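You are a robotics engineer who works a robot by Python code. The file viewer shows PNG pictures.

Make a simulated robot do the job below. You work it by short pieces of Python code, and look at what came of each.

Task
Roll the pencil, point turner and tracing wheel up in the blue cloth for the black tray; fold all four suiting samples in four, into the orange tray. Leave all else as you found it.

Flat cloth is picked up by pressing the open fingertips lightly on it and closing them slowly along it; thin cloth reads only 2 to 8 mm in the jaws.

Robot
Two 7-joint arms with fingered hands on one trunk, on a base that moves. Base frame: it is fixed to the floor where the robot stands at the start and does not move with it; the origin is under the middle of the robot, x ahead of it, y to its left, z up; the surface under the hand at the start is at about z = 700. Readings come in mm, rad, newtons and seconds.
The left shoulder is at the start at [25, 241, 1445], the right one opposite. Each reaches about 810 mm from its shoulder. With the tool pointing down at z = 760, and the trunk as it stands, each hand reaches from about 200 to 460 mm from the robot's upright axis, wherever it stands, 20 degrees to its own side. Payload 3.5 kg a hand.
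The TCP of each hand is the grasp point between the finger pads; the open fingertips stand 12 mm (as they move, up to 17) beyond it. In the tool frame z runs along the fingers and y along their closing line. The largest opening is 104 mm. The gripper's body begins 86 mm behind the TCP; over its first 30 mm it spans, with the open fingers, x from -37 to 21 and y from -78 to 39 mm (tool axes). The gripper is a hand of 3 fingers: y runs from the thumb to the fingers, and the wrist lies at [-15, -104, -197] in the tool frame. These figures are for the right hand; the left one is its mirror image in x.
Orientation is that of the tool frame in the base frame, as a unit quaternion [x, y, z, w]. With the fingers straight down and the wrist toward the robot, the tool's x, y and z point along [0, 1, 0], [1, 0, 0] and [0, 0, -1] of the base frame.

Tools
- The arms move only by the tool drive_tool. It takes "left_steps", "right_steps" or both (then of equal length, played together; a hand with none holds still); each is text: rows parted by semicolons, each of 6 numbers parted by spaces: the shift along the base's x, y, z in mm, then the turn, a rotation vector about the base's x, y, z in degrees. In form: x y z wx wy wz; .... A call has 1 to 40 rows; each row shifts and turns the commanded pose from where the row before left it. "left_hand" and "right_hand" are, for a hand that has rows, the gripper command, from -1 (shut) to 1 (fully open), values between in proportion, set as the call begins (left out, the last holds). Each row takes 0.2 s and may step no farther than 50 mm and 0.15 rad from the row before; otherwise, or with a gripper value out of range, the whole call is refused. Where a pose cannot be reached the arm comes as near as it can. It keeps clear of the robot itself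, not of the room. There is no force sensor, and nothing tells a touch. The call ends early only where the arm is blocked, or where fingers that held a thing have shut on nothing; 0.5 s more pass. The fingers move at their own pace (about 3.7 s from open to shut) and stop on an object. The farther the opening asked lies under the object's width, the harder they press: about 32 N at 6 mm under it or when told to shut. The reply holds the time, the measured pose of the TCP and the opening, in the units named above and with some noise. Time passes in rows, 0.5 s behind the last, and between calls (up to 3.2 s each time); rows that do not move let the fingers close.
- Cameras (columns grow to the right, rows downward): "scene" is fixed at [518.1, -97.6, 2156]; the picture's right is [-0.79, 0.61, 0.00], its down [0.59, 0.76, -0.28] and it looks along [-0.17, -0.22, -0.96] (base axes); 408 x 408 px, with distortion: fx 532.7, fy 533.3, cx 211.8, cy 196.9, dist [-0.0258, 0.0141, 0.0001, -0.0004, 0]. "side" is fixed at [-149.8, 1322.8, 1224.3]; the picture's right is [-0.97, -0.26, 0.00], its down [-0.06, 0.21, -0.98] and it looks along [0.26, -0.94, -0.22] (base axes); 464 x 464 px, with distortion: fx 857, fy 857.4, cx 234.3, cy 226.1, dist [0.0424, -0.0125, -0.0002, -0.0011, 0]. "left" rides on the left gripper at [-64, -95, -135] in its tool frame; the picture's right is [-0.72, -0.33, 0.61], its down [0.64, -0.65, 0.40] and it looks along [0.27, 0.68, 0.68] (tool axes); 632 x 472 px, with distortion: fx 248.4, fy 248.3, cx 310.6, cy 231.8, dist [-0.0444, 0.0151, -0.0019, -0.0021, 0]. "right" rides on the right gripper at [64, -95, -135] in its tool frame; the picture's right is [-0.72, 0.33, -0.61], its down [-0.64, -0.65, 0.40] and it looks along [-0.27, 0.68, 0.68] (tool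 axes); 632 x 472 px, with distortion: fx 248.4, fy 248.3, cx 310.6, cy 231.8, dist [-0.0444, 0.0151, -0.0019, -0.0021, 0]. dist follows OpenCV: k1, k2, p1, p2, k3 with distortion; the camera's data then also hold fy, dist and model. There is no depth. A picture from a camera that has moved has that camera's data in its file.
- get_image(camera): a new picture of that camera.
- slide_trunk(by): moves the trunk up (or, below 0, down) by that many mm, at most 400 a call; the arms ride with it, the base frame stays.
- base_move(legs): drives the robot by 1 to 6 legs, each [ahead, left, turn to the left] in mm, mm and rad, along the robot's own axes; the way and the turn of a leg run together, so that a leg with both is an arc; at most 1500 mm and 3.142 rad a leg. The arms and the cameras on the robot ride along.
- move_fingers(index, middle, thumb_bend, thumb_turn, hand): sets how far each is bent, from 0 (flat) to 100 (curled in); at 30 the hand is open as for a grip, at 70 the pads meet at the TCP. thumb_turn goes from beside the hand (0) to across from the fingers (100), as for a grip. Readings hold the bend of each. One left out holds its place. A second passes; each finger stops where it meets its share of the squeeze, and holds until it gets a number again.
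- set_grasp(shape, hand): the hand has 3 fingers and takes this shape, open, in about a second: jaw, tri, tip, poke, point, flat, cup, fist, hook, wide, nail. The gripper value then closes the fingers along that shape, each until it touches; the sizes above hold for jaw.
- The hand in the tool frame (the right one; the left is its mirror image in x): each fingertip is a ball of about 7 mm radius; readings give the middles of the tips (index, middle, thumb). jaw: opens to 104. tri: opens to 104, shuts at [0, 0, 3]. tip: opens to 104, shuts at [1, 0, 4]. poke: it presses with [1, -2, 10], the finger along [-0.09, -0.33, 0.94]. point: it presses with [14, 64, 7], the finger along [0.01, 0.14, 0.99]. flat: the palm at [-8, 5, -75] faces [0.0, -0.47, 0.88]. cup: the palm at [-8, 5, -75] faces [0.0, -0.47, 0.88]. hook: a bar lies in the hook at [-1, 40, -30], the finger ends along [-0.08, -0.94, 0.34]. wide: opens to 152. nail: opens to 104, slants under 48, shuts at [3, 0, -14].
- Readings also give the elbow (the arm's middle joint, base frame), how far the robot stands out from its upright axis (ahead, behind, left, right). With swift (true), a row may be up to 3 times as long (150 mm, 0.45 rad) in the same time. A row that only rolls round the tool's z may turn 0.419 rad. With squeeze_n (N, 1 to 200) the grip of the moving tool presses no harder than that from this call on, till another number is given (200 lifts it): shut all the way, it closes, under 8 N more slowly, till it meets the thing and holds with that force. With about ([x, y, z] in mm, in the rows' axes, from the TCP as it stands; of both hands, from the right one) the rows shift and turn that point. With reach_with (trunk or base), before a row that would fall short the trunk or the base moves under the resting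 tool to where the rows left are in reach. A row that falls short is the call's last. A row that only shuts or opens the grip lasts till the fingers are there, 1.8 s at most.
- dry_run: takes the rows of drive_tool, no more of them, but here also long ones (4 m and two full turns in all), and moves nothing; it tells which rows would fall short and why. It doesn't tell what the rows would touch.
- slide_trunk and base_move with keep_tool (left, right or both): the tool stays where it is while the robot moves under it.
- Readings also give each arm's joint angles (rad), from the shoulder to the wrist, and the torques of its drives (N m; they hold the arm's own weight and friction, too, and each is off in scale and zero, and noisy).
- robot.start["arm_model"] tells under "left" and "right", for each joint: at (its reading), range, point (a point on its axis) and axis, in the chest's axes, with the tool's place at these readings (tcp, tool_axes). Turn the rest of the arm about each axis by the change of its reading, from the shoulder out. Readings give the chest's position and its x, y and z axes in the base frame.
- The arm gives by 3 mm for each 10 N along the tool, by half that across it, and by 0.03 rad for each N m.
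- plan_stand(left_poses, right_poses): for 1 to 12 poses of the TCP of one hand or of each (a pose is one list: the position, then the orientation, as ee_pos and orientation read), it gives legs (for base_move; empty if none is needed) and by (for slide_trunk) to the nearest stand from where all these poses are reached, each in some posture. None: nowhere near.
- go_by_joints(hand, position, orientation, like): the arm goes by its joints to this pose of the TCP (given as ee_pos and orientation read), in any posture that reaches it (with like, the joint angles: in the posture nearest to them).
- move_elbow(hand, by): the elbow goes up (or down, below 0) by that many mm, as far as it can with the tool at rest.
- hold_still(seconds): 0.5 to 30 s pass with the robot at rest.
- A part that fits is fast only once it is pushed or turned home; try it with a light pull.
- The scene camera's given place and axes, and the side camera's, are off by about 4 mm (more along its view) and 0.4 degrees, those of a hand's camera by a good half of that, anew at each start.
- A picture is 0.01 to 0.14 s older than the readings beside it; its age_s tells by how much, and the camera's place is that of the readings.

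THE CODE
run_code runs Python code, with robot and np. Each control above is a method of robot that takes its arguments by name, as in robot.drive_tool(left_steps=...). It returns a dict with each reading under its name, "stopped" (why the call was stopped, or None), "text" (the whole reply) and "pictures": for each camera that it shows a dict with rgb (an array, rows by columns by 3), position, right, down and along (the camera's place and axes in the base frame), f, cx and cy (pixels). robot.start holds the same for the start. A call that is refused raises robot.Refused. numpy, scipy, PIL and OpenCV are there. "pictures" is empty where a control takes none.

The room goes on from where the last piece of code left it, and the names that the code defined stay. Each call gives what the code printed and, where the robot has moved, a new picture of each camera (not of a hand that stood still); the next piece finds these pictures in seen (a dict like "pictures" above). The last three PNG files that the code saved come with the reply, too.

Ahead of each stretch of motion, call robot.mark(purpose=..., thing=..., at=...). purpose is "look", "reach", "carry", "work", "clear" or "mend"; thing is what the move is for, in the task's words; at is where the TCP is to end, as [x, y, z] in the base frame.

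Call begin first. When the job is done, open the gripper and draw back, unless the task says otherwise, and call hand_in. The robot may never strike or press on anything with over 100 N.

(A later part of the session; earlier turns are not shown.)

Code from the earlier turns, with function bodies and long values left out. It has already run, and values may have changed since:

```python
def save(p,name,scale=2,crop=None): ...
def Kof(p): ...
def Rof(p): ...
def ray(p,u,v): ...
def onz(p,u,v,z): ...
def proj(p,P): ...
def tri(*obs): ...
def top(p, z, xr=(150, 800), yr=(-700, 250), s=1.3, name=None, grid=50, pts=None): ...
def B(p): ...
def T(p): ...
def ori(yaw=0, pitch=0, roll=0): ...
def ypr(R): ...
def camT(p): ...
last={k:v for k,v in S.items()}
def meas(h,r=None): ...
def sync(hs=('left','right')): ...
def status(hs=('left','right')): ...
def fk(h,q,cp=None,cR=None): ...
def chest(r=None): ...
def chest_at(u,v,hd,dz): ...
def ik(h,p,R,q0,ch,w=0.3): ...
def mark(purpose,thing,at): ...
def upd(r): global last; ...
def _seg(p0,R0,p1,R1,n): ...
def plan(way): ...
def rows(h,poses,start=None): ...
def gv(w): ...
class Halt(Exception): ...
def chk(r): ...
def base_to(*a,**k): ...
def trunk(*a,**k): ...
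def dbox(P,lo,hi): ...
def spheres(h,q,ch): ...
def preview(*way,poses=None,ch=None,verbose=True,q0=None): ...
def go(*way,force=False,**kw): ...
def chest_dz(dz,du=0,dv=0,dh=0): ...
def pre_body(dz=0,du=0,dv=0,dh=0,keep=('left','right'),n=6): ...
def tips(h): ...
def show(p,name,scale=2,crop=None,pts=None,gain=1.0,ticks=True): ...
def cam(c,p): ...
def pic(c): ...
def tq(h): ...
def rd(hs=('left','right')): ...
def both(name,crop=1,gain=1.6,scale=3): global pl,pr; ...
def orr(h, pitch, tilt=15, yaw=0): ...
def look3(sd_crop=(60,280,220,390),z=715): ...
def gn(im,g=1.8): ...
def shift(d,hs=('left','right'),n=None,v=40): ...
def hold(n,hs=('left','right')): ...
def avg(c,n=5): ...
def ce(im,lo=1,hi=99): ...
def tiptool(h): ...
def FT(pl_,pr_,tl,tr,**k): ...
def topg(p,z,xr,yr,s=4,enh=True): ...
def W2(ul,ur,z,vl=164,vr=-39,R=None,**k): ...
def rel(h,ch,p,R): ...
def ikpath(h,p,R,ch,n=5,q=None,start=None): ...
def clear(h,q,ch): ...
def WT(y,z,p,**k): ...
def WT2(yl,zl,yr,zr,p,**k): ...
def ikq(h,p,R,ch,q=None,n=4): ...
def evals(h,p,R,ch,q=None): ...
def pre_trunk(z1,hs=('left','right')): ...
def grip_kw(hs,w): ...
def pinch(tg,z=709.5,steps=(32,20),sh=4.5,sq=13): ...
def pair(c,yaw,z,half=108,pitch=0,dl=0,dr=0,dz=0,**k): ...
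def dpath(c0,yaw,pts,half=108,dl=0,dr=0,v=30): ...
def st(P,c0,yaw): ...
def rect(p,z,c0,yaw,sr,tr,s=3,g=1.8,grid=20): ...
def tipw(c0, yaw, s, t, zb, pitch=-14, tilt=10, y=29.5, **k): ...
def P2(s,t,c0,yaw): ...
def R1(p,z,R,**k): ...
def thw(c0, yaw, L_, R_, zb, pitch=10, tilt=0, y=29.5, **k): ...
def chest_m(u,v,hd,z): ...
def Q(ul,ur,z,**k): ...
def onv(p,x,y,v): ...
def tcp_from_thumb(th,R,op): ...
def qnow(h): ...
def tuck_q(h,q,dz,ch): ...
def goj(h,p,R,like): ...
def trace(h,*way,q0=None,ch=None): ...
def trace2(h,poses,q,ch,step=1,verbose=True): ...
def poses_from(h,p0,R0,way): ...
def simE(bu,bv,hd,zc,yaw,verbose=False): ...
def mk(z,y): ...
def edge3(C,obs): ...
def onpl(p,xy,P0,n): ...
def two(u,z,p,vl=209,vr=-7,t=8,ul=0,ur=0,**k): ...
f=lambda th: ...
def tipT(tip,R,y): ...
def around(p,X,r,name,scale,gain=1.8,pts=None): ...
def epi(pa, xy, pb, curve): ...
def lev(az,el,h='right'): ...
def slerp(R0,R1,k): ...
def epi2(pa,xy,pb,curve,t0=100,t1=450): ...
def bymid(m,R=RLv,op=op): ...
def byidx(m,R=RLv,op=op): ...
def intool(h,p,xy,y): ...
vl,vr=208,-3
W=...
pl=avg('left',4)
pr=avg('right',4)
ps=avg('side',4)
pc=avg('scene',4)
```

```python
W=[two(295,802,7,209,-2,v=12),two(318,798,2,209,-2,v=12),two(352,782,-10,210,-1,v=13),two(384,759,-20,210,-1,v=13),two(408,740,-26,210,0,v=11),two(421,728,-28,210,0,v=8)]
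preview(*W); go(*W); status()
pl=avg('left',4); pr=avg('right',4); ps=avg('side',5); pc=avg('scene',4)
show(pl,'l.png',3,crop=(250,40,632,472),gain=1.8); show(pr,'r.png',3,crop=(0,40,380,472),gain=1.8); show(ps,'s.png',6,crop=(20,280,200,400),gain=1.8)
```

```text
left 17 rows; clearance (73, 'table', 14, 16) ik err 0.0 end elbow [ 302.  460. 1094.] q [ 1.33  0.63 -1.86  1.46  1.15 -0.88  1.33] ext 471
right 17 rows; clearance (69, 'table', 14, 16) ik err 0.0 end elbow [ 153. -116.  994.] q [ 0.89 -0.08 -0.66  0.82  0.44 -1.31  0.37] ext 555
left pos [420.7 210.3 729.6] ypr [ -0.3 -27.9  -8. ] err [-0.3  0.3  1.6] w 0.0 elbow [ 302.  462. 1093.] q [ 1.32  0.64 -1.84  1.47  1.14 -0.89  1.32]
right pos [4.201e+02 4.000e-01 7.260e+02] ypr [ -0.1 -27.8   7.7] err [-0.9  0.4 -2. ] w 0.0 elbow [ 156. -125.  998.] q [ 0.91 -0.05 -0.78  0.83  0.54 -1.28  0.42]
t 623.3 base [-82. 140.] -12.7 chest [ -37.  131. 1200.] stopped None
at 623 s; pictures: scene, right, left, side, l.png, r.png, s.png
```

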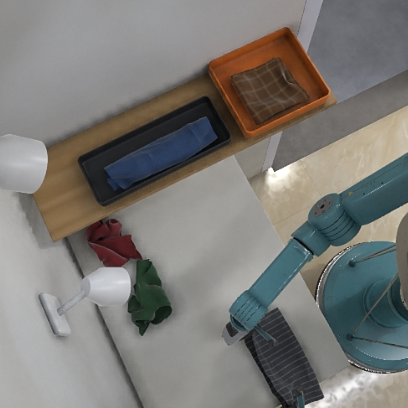

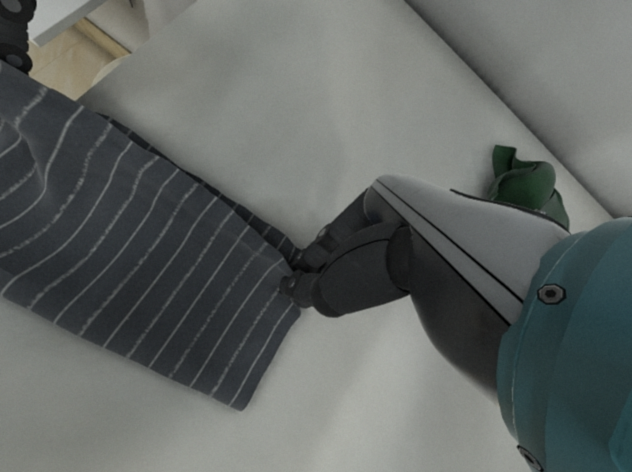

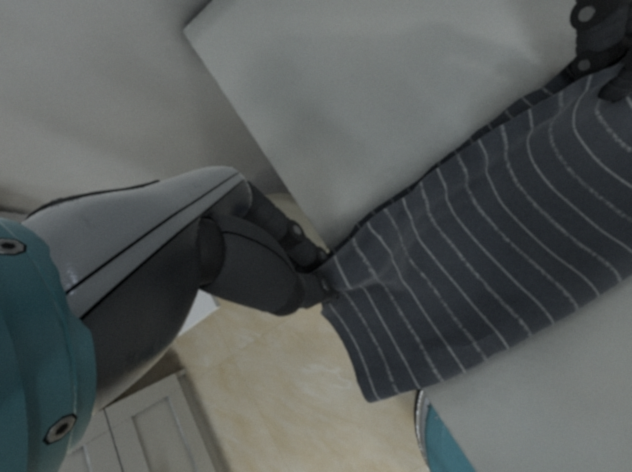

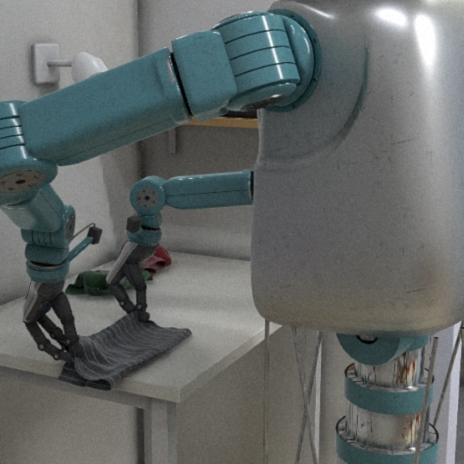

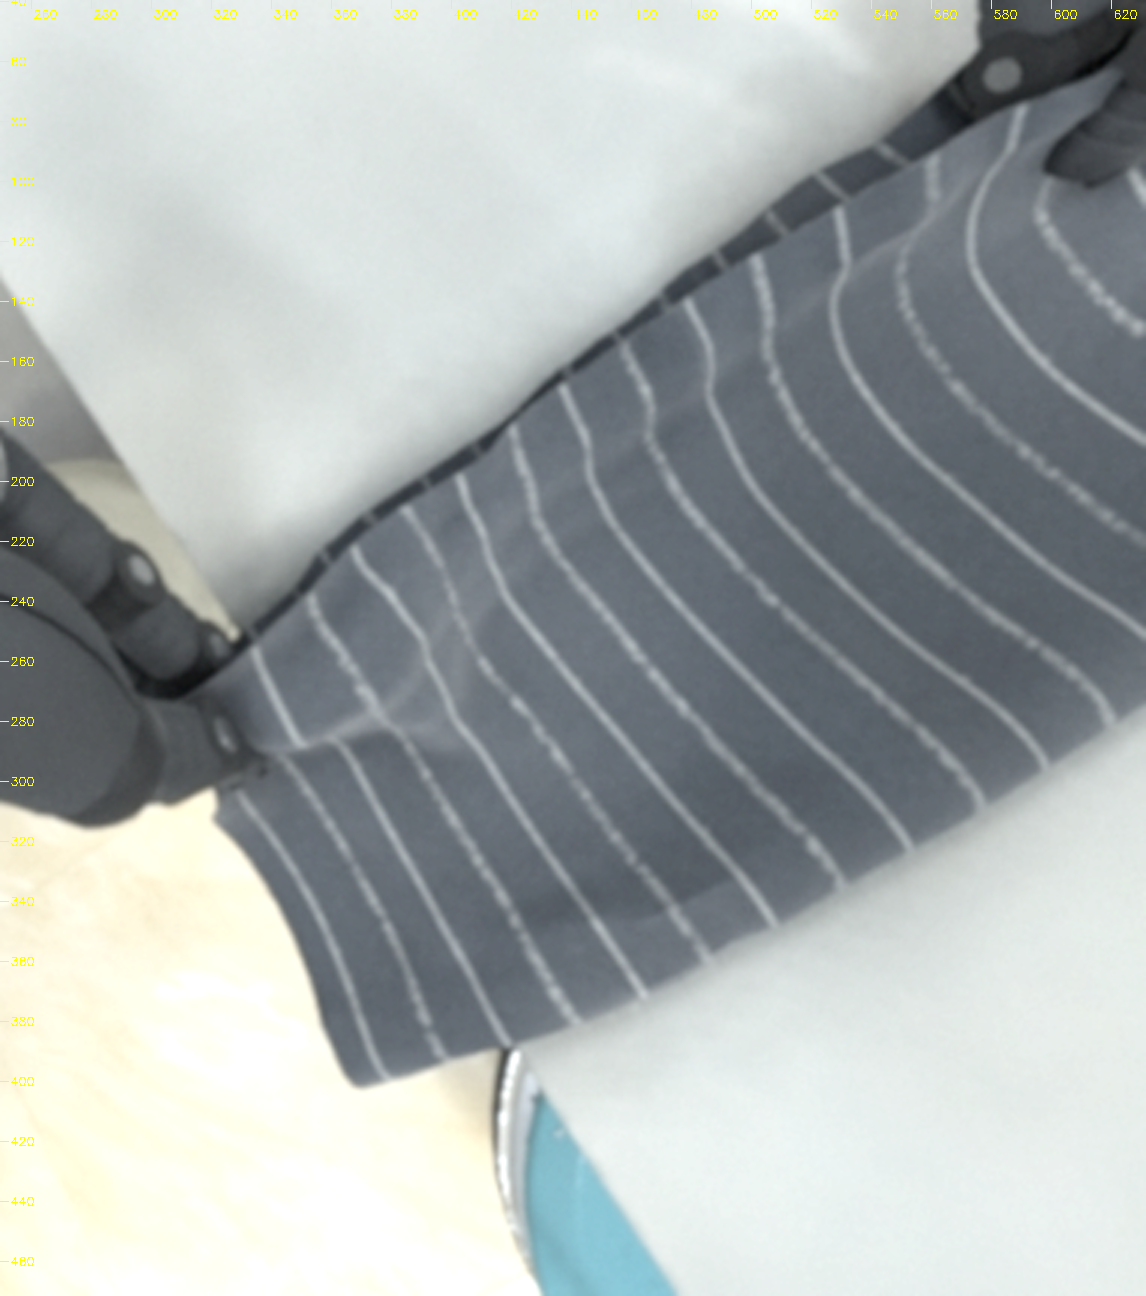

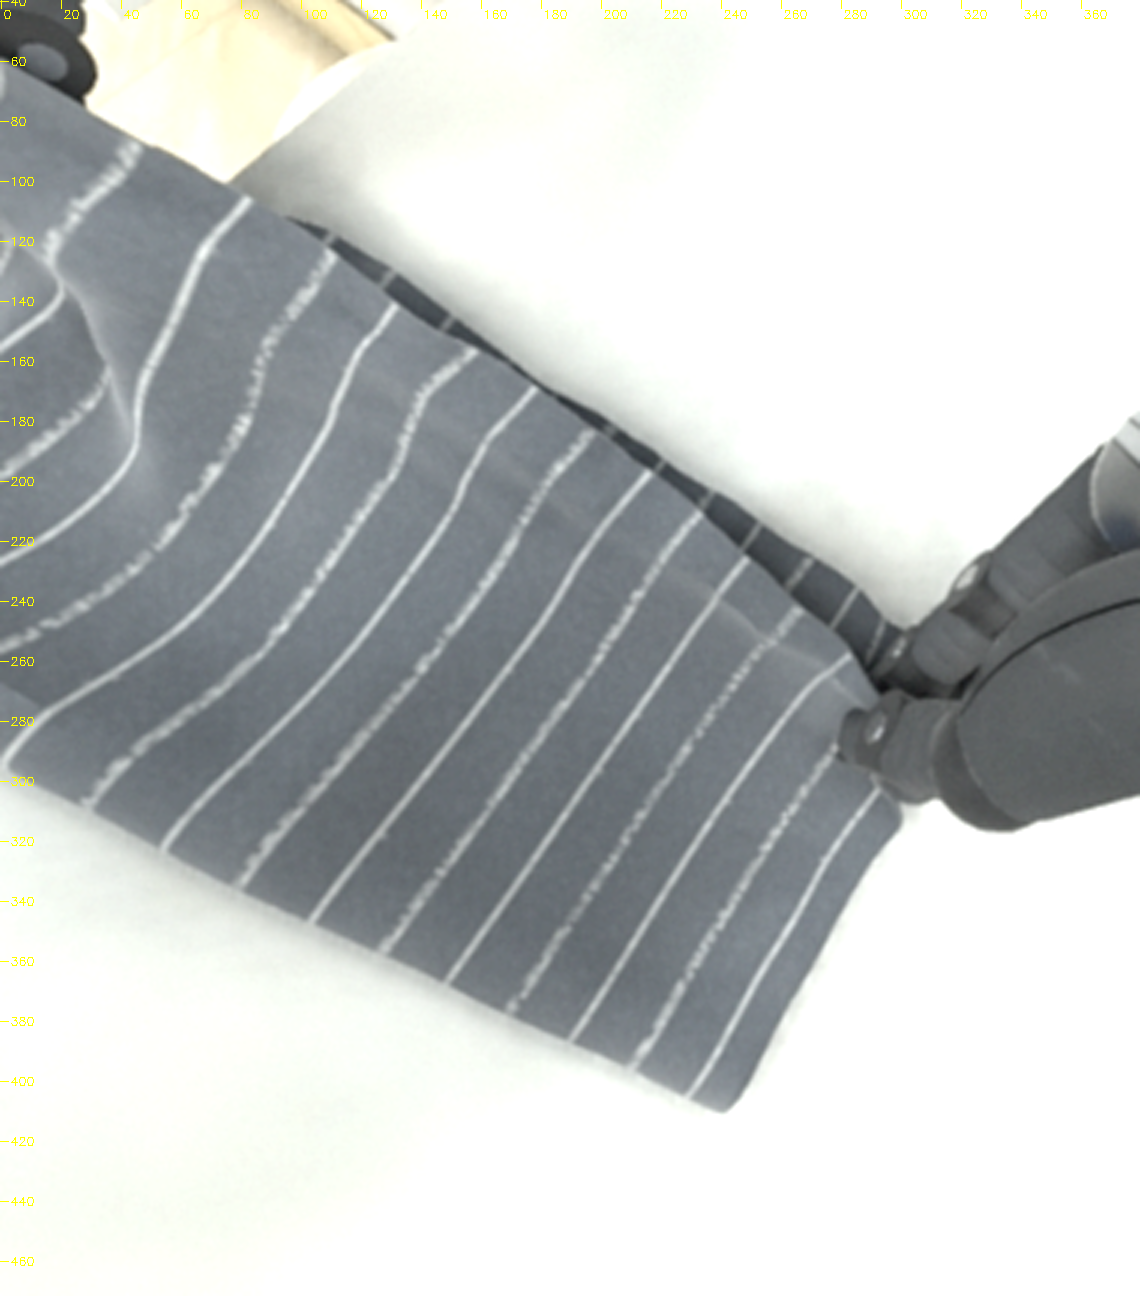

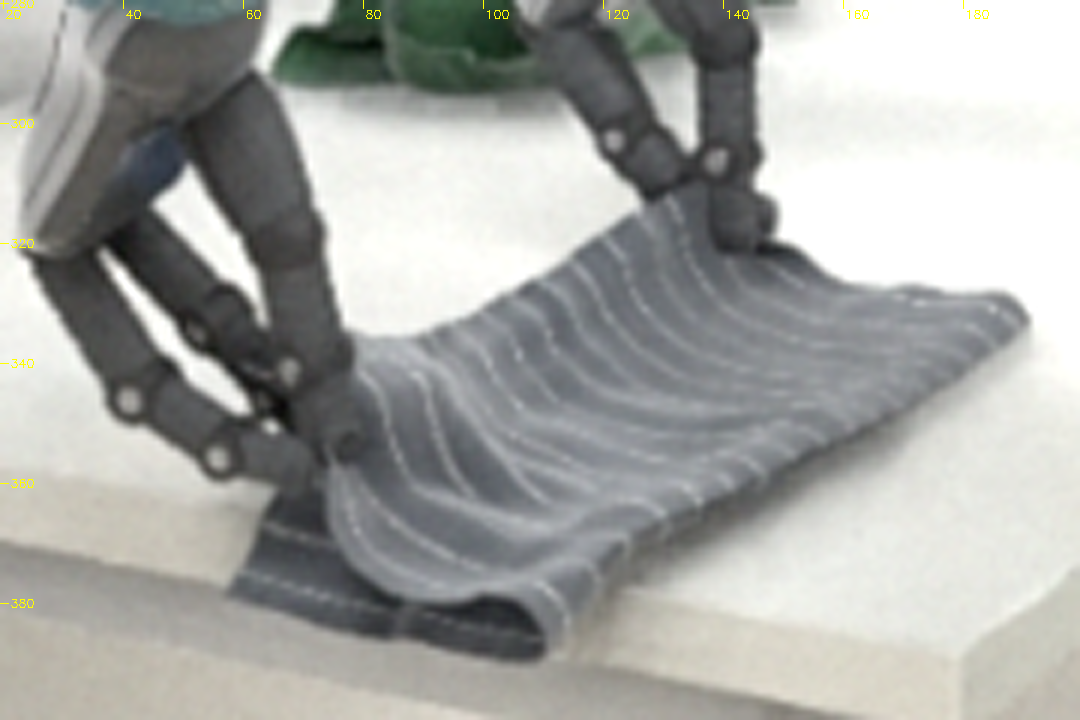

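```python
def arc(pa,A,pb,Bc):
    X=np.array([epi2(pa,xy,pb,Bc,80,420)[0] for xy in A]); return X,np.linalg.norm(np.diff(X,axis=0),axis=1).sum()
for nm,A,Bc in [('s9',[(437,168),(445,188),(448,205),(458,220),(480,243),(510,272),(535,297),(554,322)],[(178,169),(162,185),(152,210),(135,235),(115,260),(90,283),(66,307),(54,323)]),
                ('s13',[(529,109),(531,128),(527,145),(533,163),(555,190),(585,218),(615,240),(630,251)],[(249,225),(237,242),(220,268),(200,295),(180,322),(160,350),(148,366)]),
                ('s5',[(368,222),(380,238),(390,252),(395,268),(405,285),(420,310),(440,337),(464,372)],[(82,105),(68,122),(57,145),(47,168),(44,190),(30,207),(0,227)])]:
    X,Ln=arc(pl,A,pr,Bc); print(nm,X.round().tolist(),round(Ln))
print('bottom',[onz(pl,*xy,703).round().tolist() for xy in [(541,87),(522,97),(505,110),(488,122),(470,138),(370,210),(356,222)]],[onz(pr,*xy,703).round().tolist() for xy in [(111,117),(131,128),(151,144),(237,203),(270,224),(286,235)]])
print('fold',[onz(pl,*xy,709).round().tolist() for xy in [(370,402),(419,388),(464,372),(530,335),(620,280)]],[onz(pr,*xy,709).round().tolist() for xy in [(28,308),(127,356),(190,386),(242,410)]])
```

```text
s9 [[435.0, 105.0, 733.0], [422.0, 108.0, 728.0], [413.0, 109.0, 715.0], [400.0, 109.0, 708.0], [380.0, 107.0, 707.0], [356.0, 106.0, 712.0], [338.0, 106.0, 718.0], [320.0, 106.0, 714.0]] 126
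s13 [[430.0, 50.0, 742.0], [421.0, 50.0, 733.0], [415.0, 50.0, 720.0], [404.0, 50.0, 711.0], [382.0, 49.0, 706.0], [358.0, 50.0, 707.0], [341.0, 49.0, 711.0], [332.0, 49.0, 713.0]] 114
s5 [[430.0, 161.0, 743.0], [418.0, 160.0, 740.0], [408.0, 160.0, 734.0], [398.0, 164.0, 724.0], [384.0, 165.0, 712.0], [363.0, 167.0, 703.0], [342.0, 166.0, 704.0], [306.0, 167.0, 683.0]] 143
bottom [[444.0, 5.0, 703.0], [446.0, 18.0, 703.0], [446.0, 32.0, 703.0], [446.0, 46.0, 703.0], [444.0, 63.0, 703.0], [444.0, 153.0, 703.0], [443.0, 167.0, 703.0]] [[442.0, 172.0, 703.0], [444.0, 158.0, 703.0], [443.0, 141.0, 703.0], [444.0, 68.0, 703.0], [446.0, 38.0, 703.0], [446.0, 23.0, 703.0]]
fold [[329.0, 233.0, 709.0], [322.0, 198.0, 709.0], [318.0, 167.0, 709.0], [318.0, 120.0, 709.0], [321.0, 62.0, 709.0]] [[320.0, 124.0, 709.0], [322.0, 64.0, 709.0], [324.0, 20.0, 709.0], [326.0, -20.0, 709.0]]
at 623 s; pictures: none, as the robot has not moved
```

```python
mark('clear','grey suiting sample',(455,212,775))
go(two(422,729,-28,210,0,n=2),two(423,731,-28,210,0,n=3),L=32,R=32)
go(two(434,735,-27,210,0,n=2),two(448,746,-22,210,0,n=2),two(452,772,-10,210,-5,n=3))
status()
pl=avg('left',4); pr=avg('right',4); ps=avg('side',5); pc=avg('scene',4)
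show(pl,'l.png',3,crop=(250,100,632,472),gain=1.8); show(pr,'r.png',3,crop=(0,100,380,472),gain=1.8); show(ps,'s.png',6,crop=(20,280,200,400),gain=1.8)
```

```text
left pos [451.6 209.9 774.3] ypr [-0.2 -9.8 -7.7] err [-0.4 -0.1  2.3] w 31.6 elbow [ 298.  486. 1111.] q [ 1.38  0.73 -1.86  1.72  0.69 -0.96  1.66]
right pos [451.   -4.7 770.1] ypr [ -0.1 -10.1   7.8] err [-1.   0.3 -1.9] w 31.9 elbow [ 134. -177.  985.] q [ 0.87  0.14 -0.92  1.23  0.49 -1.17  0.63]
t 627.3 base [-82. 140.] -12.7 chest [ -37.  131. 1200.] stopped None
at 627 s; pictures: scene, right, left, side, l.png, r.png, s.png
```

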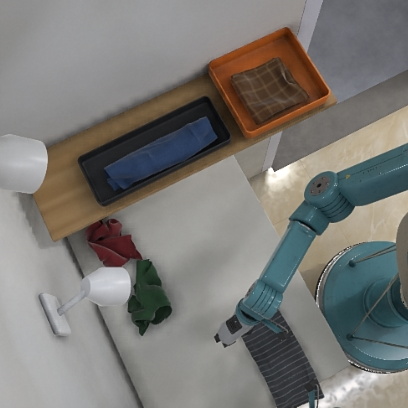

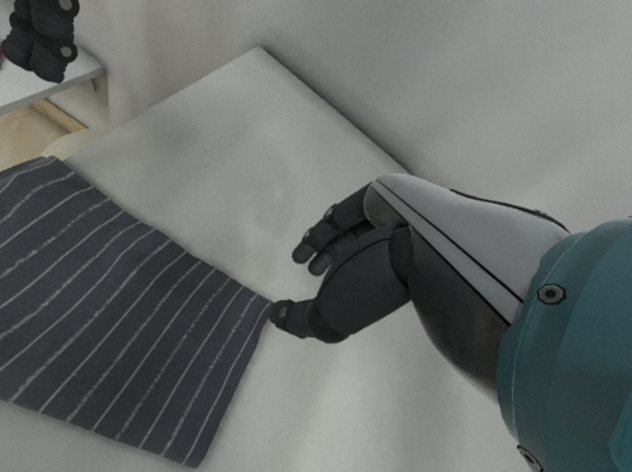

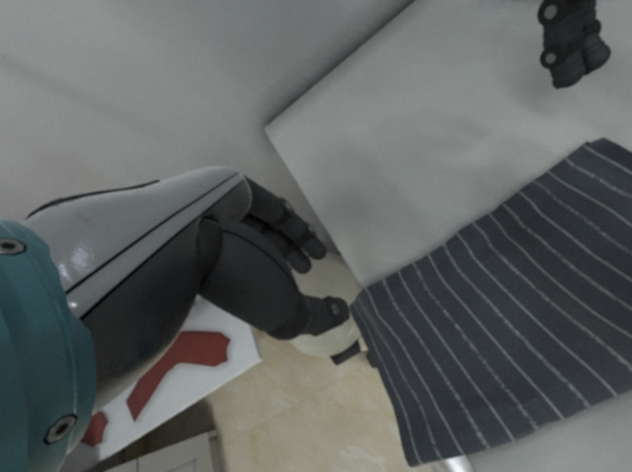

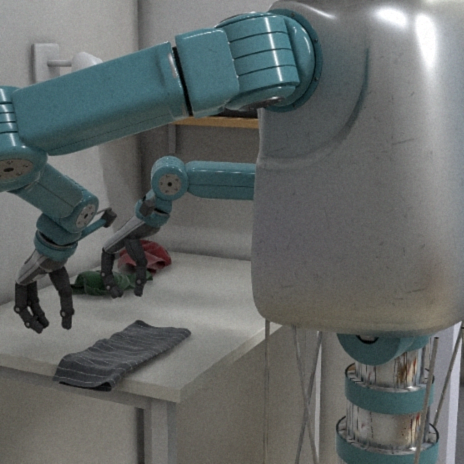

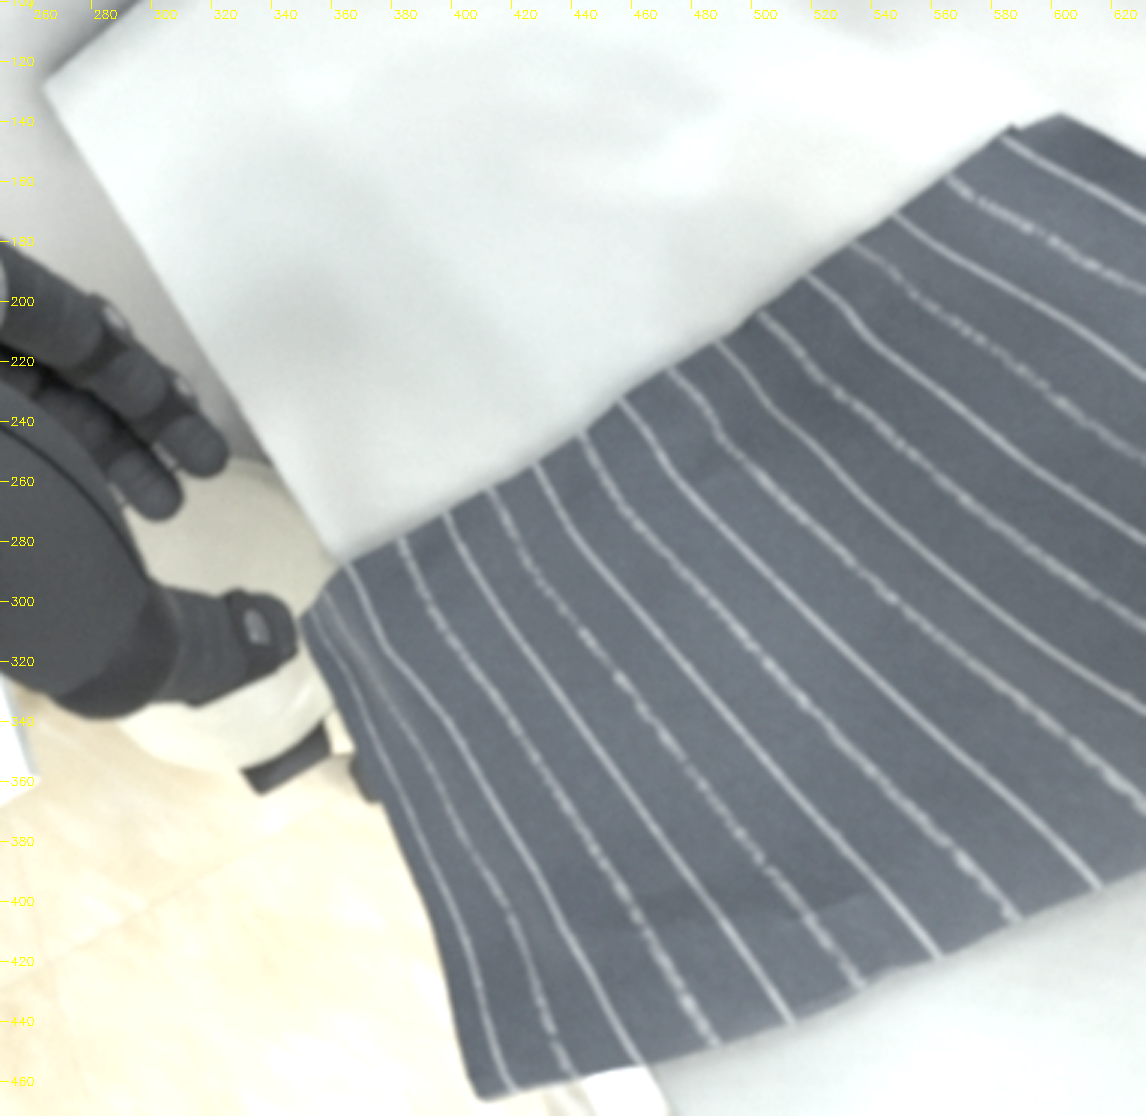

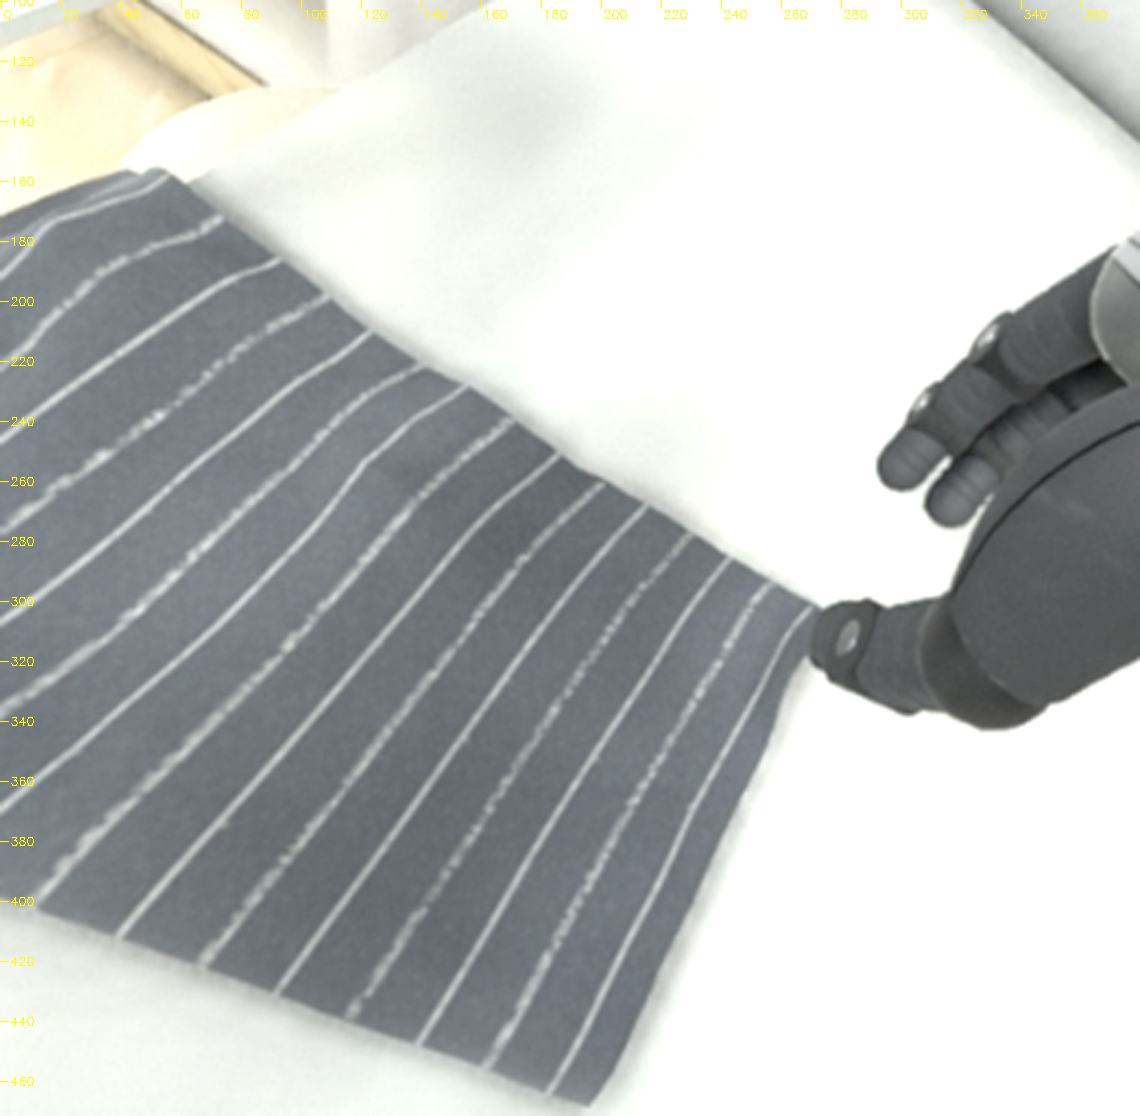

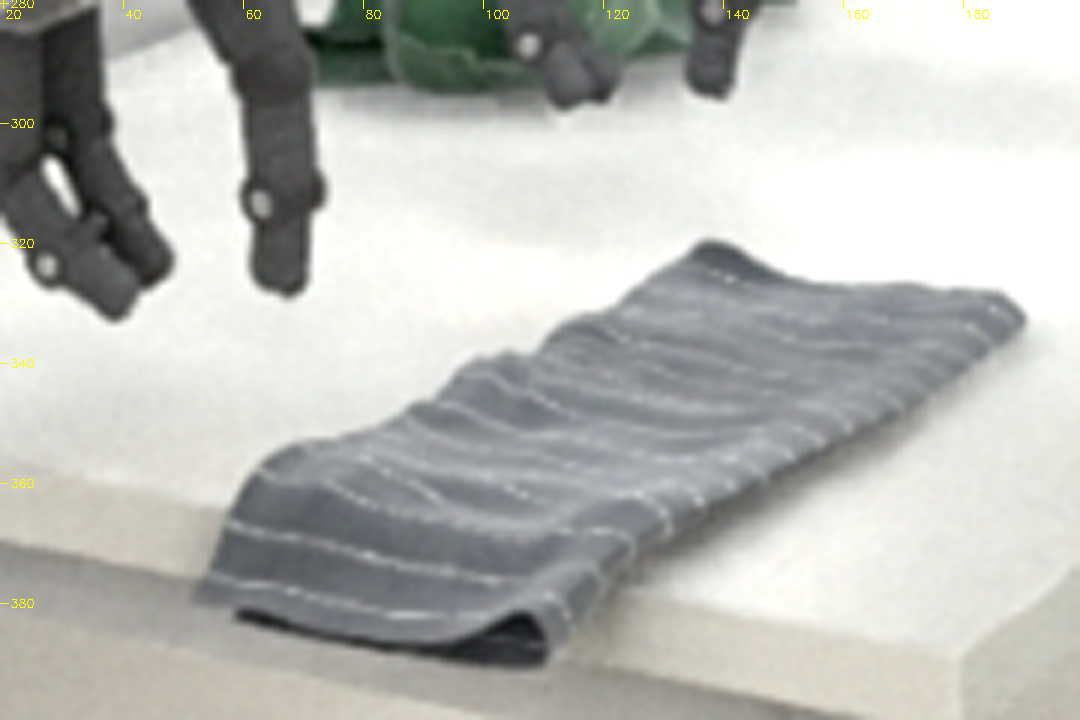

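```python
Es=[(51.5,380),(60,380.5),(75,384),(90,386.5),(100,384),(106,381),(111,385)]
for xy in [(350,306),(360,332),(376,365),(392,403),(401,438),(408,464)]: print(xy,*epi2(pl,xy,ps,Es,120,350))
print('far edge',[onz(pl,*xy,708).round().tolist() for xy in [(365,288),(398,270),(443,243),(501,204),(565,158),(603,137)]])
print('fold',[onz(pl,*xy,709).round().tolist() for xy in [(465,455),(514,440),(563,419),(617,395)]],onz(pr,195,468,709).round())
RLs=ori(-90,46); um=383
W=[dict(left=((425,222,778),ori(-45,0)),right=((370,-30,795),ori(0,0))),dict(left=((um+3,232,757),ori(-88,14)),right=((280,-50,800),ori(0,0))),
   dict(left=(tcp_from_thumb((um,256,680),ori(-90,36),80),ori(-90,36)),v=20),dict(left=(tcp_from_thumb((um,242,656),RLs,80),RLs),v=14),dict(left=(tcp_from_thumb((um,200,655),RLs,80),RLs),v=12)]
preview(*W); q=trace('left',*W)
```

```text
(350, 306) [447.7 221.4 681.1] 0.1 [ 53.2 380.1]
(360, 332) [421.4 224.6 683.7] 0.2 [ 65.4 381.8]
(376, 365) [390.8 226.1 684.8] 0.2 [ 80.4 384.9]
(392, 403) [361.4 228.2 689.8] 0.2 [ 94.9 385.3]
(401, 438) [341.3 231.9 700.8] 0.1 [104.2 381.9]
(408, 464) [326.9 236.2 700.3] 0.1 [110.5 384.6]
far edge [[447.0, 195.0, 708.0], [444.0, 162.0, 708.0], [442.0, 118.0, 708.0], [442.0, 63.0, 708.0], [444.0, 6.0, 708.0], [442.0, -22.0, 708.0]]
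fold [[321.0, 197.0, 709.0], [318.0, 166.0, 709.0], [318.0, 136.0, 709.0], [318.0, 105.0, 709.0]] [326. -19. 709.]
left 23 rows; clearance (36, 'table', 14, 22) ik err 0.0 end elbow [243. 417. 983.] q [ 0.9   0.43 -1.95  0.55  0.47  1.26  0.56] ext 574
right 23 rows; clearance (59, 'shelf', 5, 10) ik err 0.0 end elbow [ -11. -267.  946.] q [ 0.43  0.56 -0.93  2.18  0.1  -1.41  0.85] ext 321
[448. 212. 773.] [ 295.  492. 1112.] (129, 'table', 14) [ 1.38  0.75 -1.87  1.74  0.65 -0.9   1.59]
[444. 213. 774.] [ 292.  499. 1115.] (130, 'table', 14) [ 1.38  0.77 -1.89  1.77  0.61 -0.85  1.5 ]
[440. 215. 775.] [ 290.  505. 1117.] (132, 'table', 14) [ 1.39  0.8  -1.91  1.79  0.59 -0.79  1.42]
[437. 217. 775.] [ 287.  511. 1120.] (133, 'table', 14) [ 1.4   0.82 -1.93  1.8   0.56 -0.73  1.33]
[433. 219. 776.] [ 285.  516. 1123.] (134, 'table', 14) [ 1.41  0.84 -1.96  1.82  0.55 -0.67  1.24]
[429. 220. 777.] [ 283.  521. 1127.] (135, 'table', 14) [ 1.43  0.86 -1.98  1.83  0.54 -0.61  1.14]
[425. 222. 778.] [ 281.  525. 1131.] (136, 'table', 14) [ 1.45  0.87 -2.01  1.83  0.54 -0.54  1.04]
[419. 223. 775.] [ 277.  532. 1130.] (134, 'table', 14) [ 1.44  0.9  -2.03  1.82  0.56 -0.42  0.92]
[414. 225. 772.] [ 275.  535. 1133.] (132, 'table', 14) [ 1.45  0.91 -2.07  1.79  0.61 -0.29  0.79]
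[408. 226. 769.] [ 277.  534. 1140.] (130, 'table', 14) [ 1.5   0.9  -2.16  1.76  0.7  -0.15  0.65]
[403. 228. 766.] [ 285.  526. 1151.] (128, 'table', 14) [ 1.58  0.87 -2.3   1.72  0.81  0.01  0.51]
[397. 229. 763.] [ 294.  515. 1160.] (126, 'table', 14) [ 1.63  0.82 -2.43  1.67  0.74  0.17  0.55]
[392. 231. 760.] [ 296.  510. 1158.] (124, 'table', 14) [ 1.63  0.8  -2.46  1.62  0.59  0.3   0.63]
[386. 232. 757.] [ 298.  506. 1154.] (122, 'table', 14) [ 1.61  0.78 -2.48  1.56  0.48  0.42  0.66]
[385. 228. 741.] [ 292.  504. 1124.] (108, 'table', 14) [ 1.47  0.77 -2.41  1.42  0.56  0.59  0.53]
[384. 224. 726.] [ 284.  497. 1090.] (94, 'table', 14) [ 1.32  0.74 -2.33  1.25  0.59  0.79  0.48]
[383. 219. 710.] [ 270.  483. 1049.] (80, 'table', 14) [ 1.14  0.68 -2.19  1.02  0.55  1.    0.48]
[383. 215. 701.] [ 257.  466. 1020.] (72, 'table', 14) [ 1.02  0.61 -2.09  0.82  0.52  1.15  0.51]
[383. 211. 692.] [239. 432. 985.] (65, 'table', 14) [ 0.89  0.47 -1.98  0.5   0.49  1.36  0.56]
[383. 201. 692.] [240. 429. 985.] (56, 'table', 14) [ 0.89  0.47 -1.97  0.52  0.48  1.33  0.56]
[383. 190. 692.] [241. 425. 984.] (49, 'table', 14) [ 0.89  0.45 -1.96  0.53  0.47  1.3   0.56]
[383. 180. 692.] [242. 421. 984.] (42, 'table', 14) [ 0.89  0.44 -1.95  0.54  0.47  1.28  0.56]
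[383. 169. 691.] [243. 417. 983.] (36, 'table', 14) [ 0.9   0.43 -1.95  0.55  0.47  1.26  0.56]
at 627 s; pictures: none, as the robot has not moved
```

```python
mark('reach','grey suiting sample, folded end',(383,205,713))
um=384
W=[dict(left=((425,222,778),ori(-45,0))),dict(left=((um+3,232,757),ori(-88,14))),
   dict(left=(tcp_from_thumb((um,258,680),ori(-90,36),80),ori(-90,36)),v=20),dict(left=(tcp_from_thumb((um,243,657),RLs,80),RLs),v=14),dict(left=(tcp_from_thumb((um,203,657),RLs,80),RLs),v=12)]
go(*W,L=80); status(['left']); print(tips('left').round(1))
pl=avg('left',4); ps=avg('side',5); pr=avg('right',3)
show(pl,'l.png',2,gain=1.8); show(ps,'s.png',5,crop=(0,270,200,430),gain=1.8)
```

```text
left pos [383.6 172.5 695. ] ypr [-89.9  46.    0.3] err [-0.4  0.3  1.7] w 81.8 elbow [245. 426. 988.] q [ 0.91  0.46 -1.94  0.61  0.47  1.23  0.55]
t 632.3 base [-82. 140.] -12.7 chest [ -38.  131. 1200.] stopped None
[[377.  136.7 725.7]
 [395.  136.8 726.8]
 [384.1 203.3 658.2]]
at 632 s; pictures: scene, left, side, l.png, s.png
```

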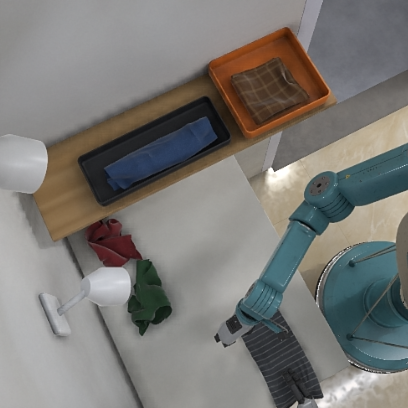

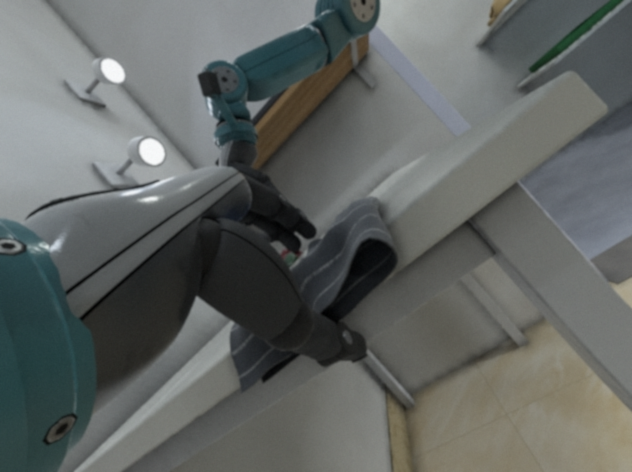

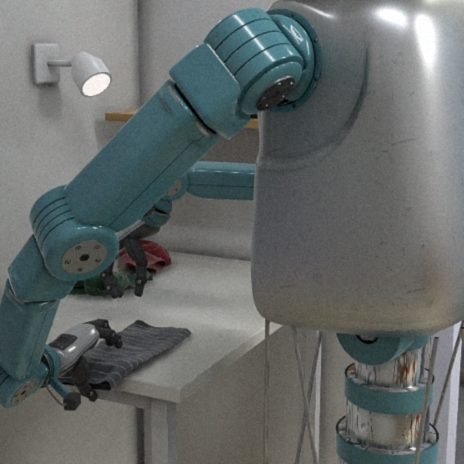

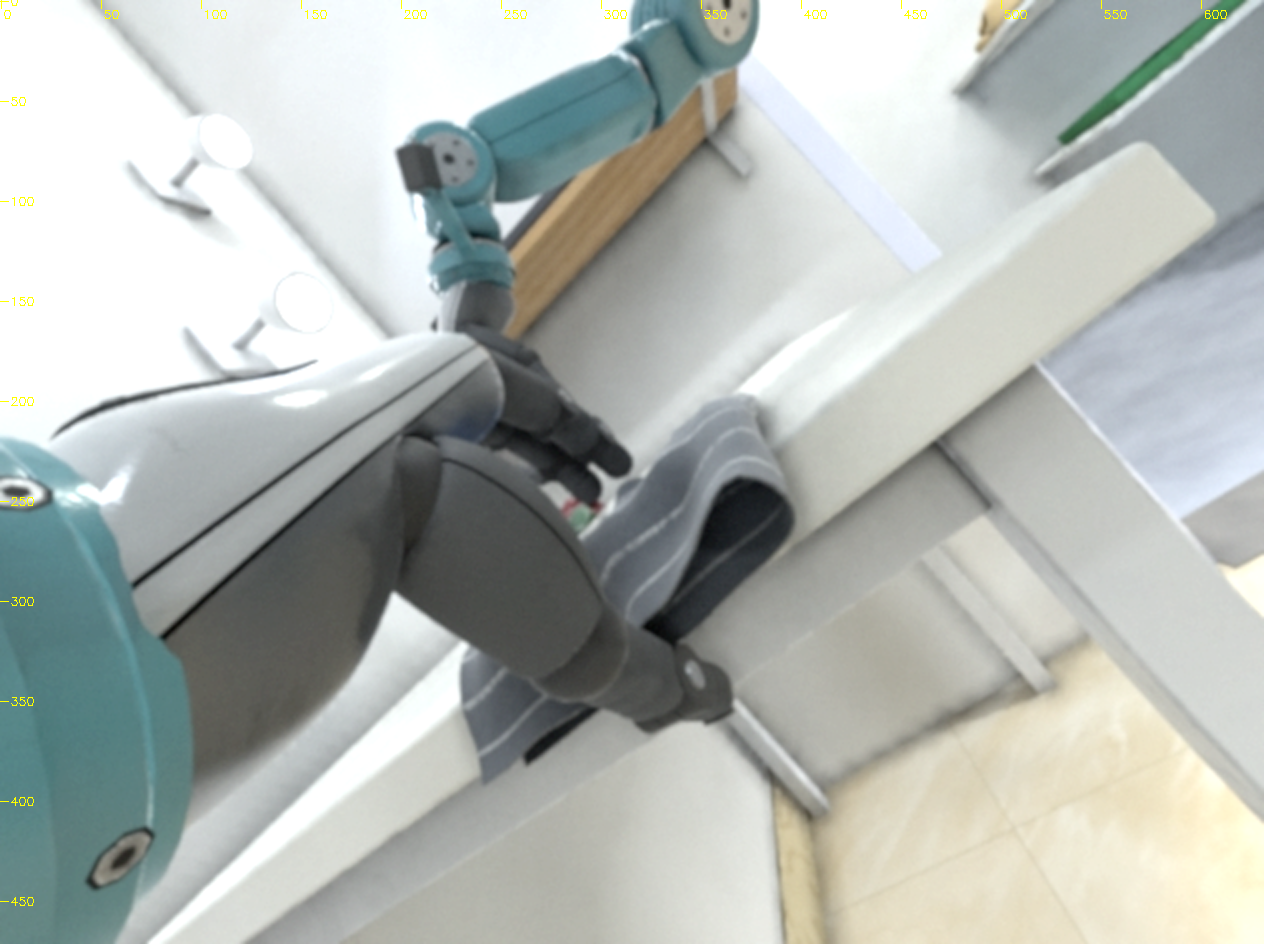

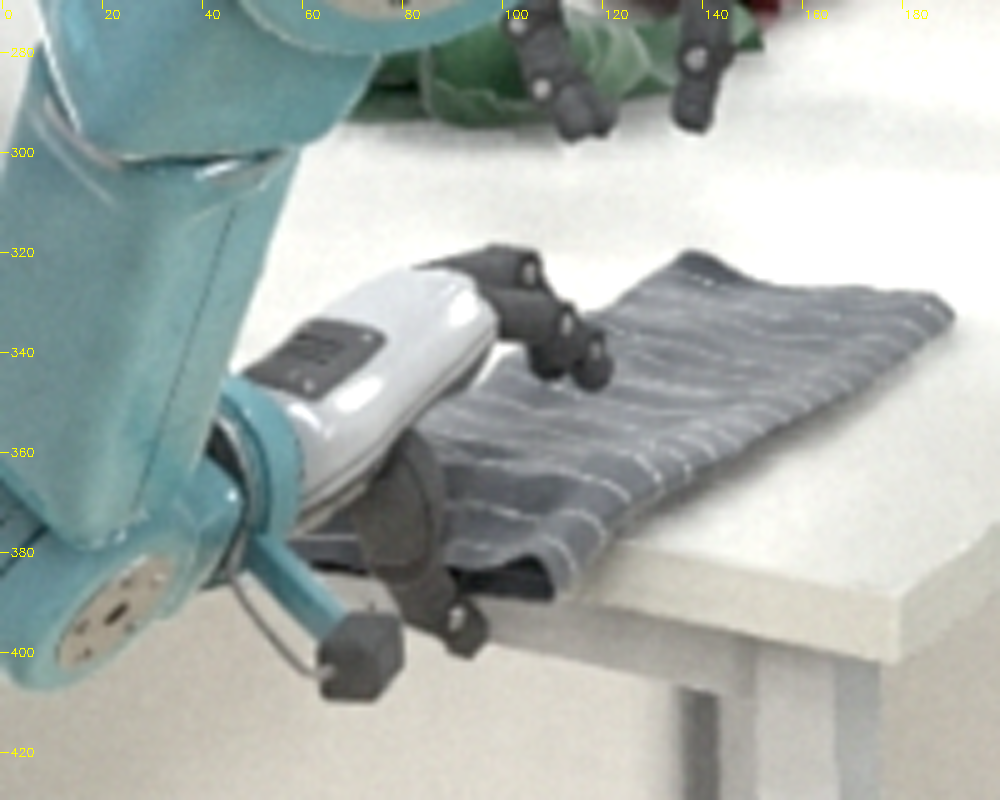

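```python
go(dict(left=(tcp_from_thumb((um,208.5,671),RLs,80),RLs),v=8),dict(left=(tcp_from_thumb((um,209,701),RLs,80),RLs),v=10))
go(dict(left=((um,205,712.5),RLs),n=14),L=0,squeeze_n=13)
print(last['left_width'],tiptool('left').round(1)); status(['left'])
pl=avg('left',4); ps=avg('side',5); pr=avg('right',3)
show(pl,'l.png',4,crop=(200,150,460,400),gain=1.8); show(pr,'r.png',4,crop=(0,80,260,300),gain=1.8)
```

```text
0.0 [[ -6.1   3.1   4.2]
 [ 11.1   0.1   5.2]
 [ -0.2 -10.9   2.6]]
left pos [382.8 205.4 714.1] ypr [-89.9  46.    0.3] err [-1.2  0.4  1.6] w 0.0 elbow [ 250.  465. 1011.] q [ 0.96  0.6  -1.98  0.78  0.48  1.21  0.52]
t 637.3 base [-82. 140.] -12.7 chest [ -37.  131. 1200.] stopped None
at 637 s; pictures: scene, left, side, l.png, r.png
```

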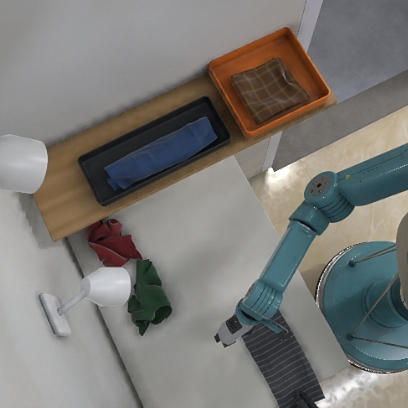

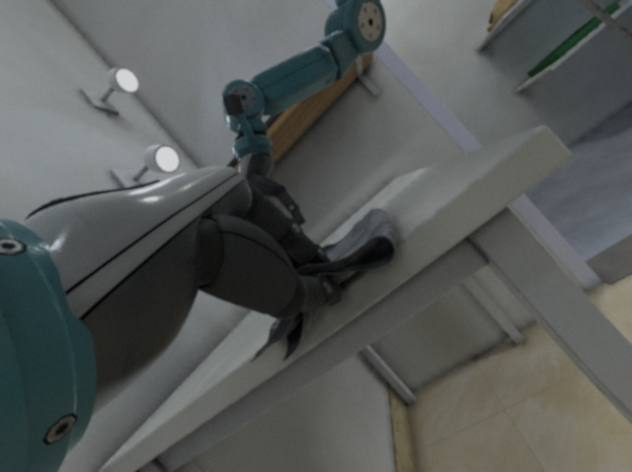

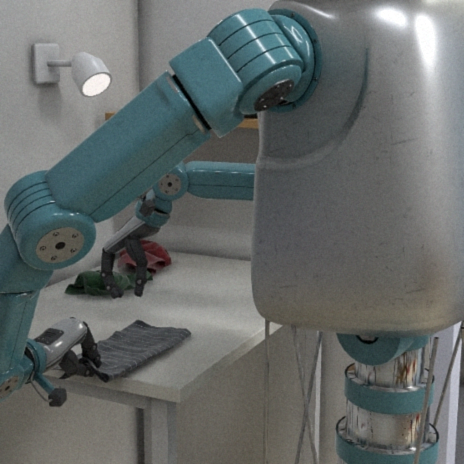

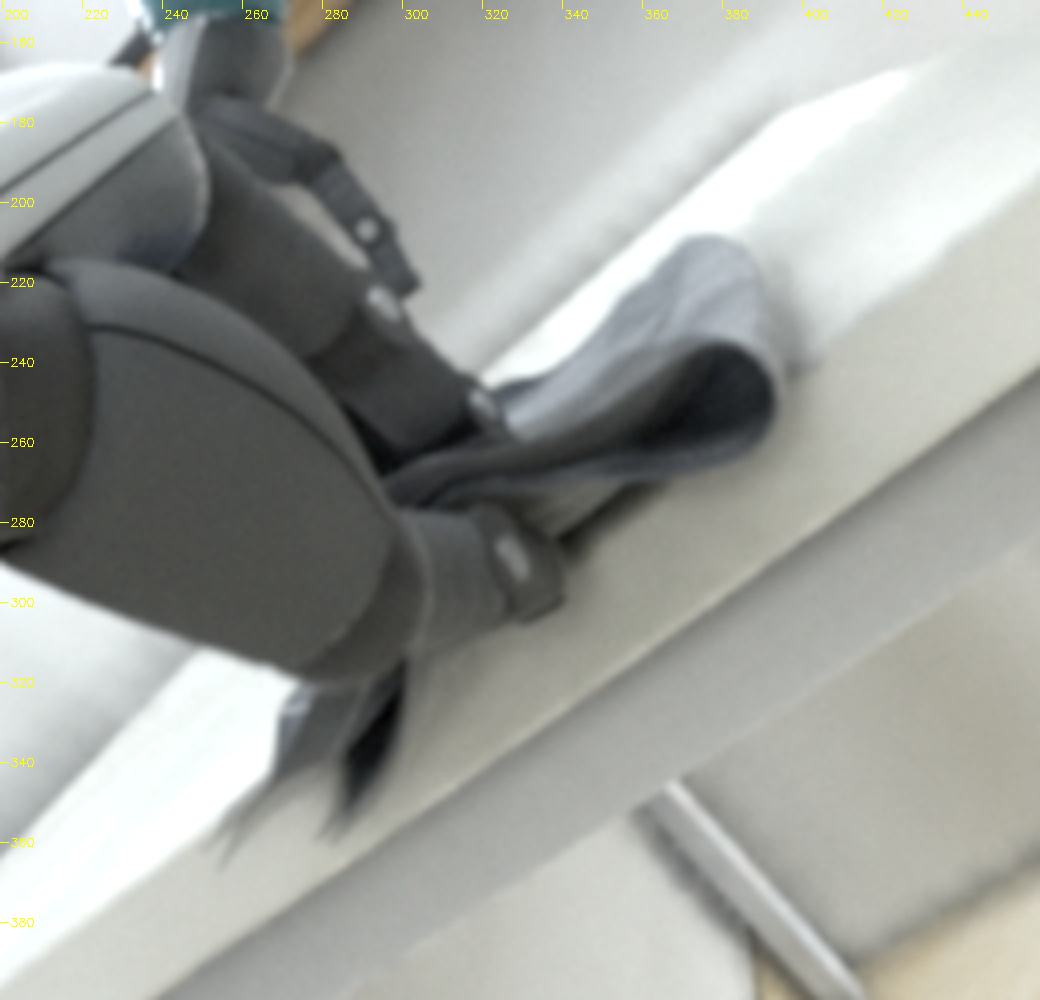

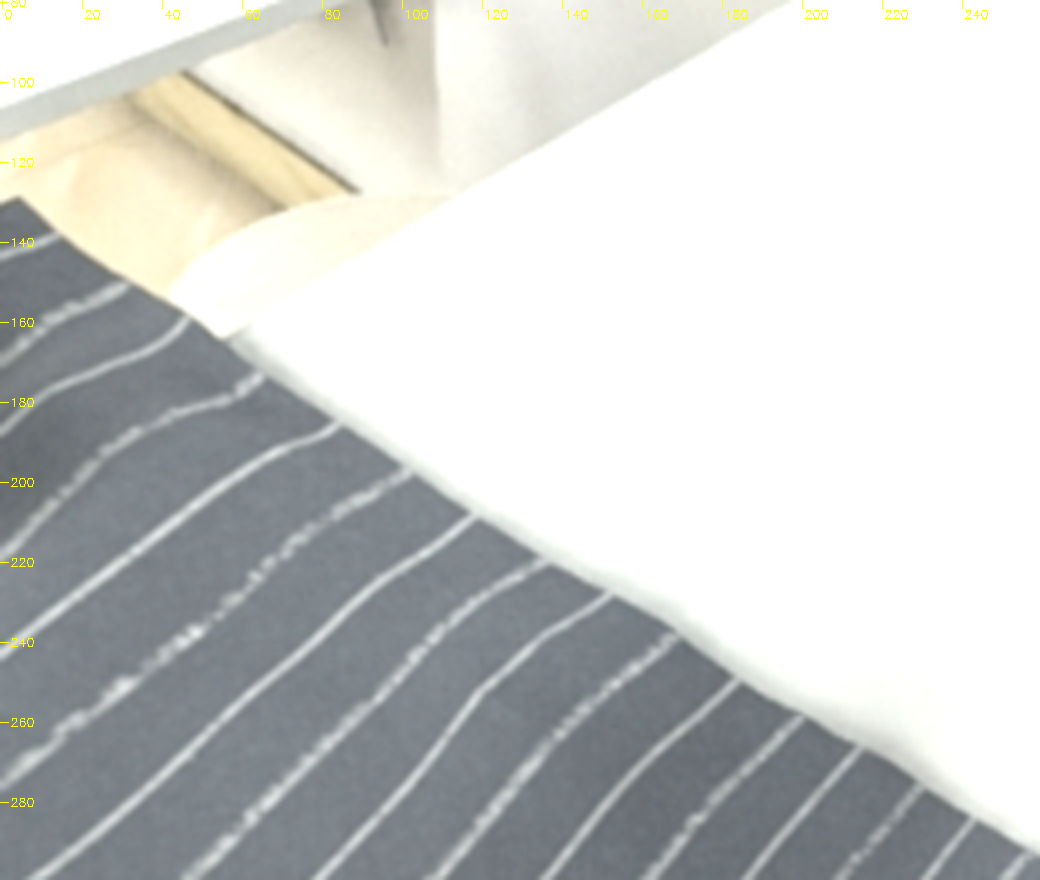

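```python
mark('carry','grey suiting sample, to the orange tray',(105,-446,1345))
W=[dict(left=((um,200,750),ori(-90,38)),v=14),dict(left=((um,175,830),ori(-90,22)),v=20),dict(left=((um,150,900),ori(-90,12)),v=20),dict(left=((um,150,960),ori(-90,10)),v=20)]
preview(*W); go(*W); status()
pl=avg('left',4); ps=avg('side',5); pr=avg('right',3)
show(pl,'l.png',2,gain=1.8); show(ps,'s.png',4,crop=(0,120,240,400),gain=1.8)
```

```text
left 15 rows; clearance (83, 'table', 14, 0) ik err 0.0 end elbow [ 281.  537. 1179.] q [ 1.63  0.94 -1.69  1.94 -1.27  0.67  2.59] ext 376
left pos [382.6 151.  961.5] ypr [-90.2  10.   -0.1] err [-1.4  1.   1.5] w 0.0 elbow [ 290.  480. 1310.] q [ 2.27  0.66 -2.56  1.94 -0.04  0.3   1.63]
right pos [450.3  -4.6 770. ] ypr [ -0.1 -10.2   7.9] err [-1.7  0.4 -2. ] w 31.9 elbow [ 134. -177.  985.] q [ 0.87  0.15 -0.92  1.24  0.49 -1.17  0.63]
t 640.9 base [-82. 140.] -12.7 chest [ -37.  131. 1199.] stopped None
at 641 s; pictures: scene, left, side, l.png, s.png
```

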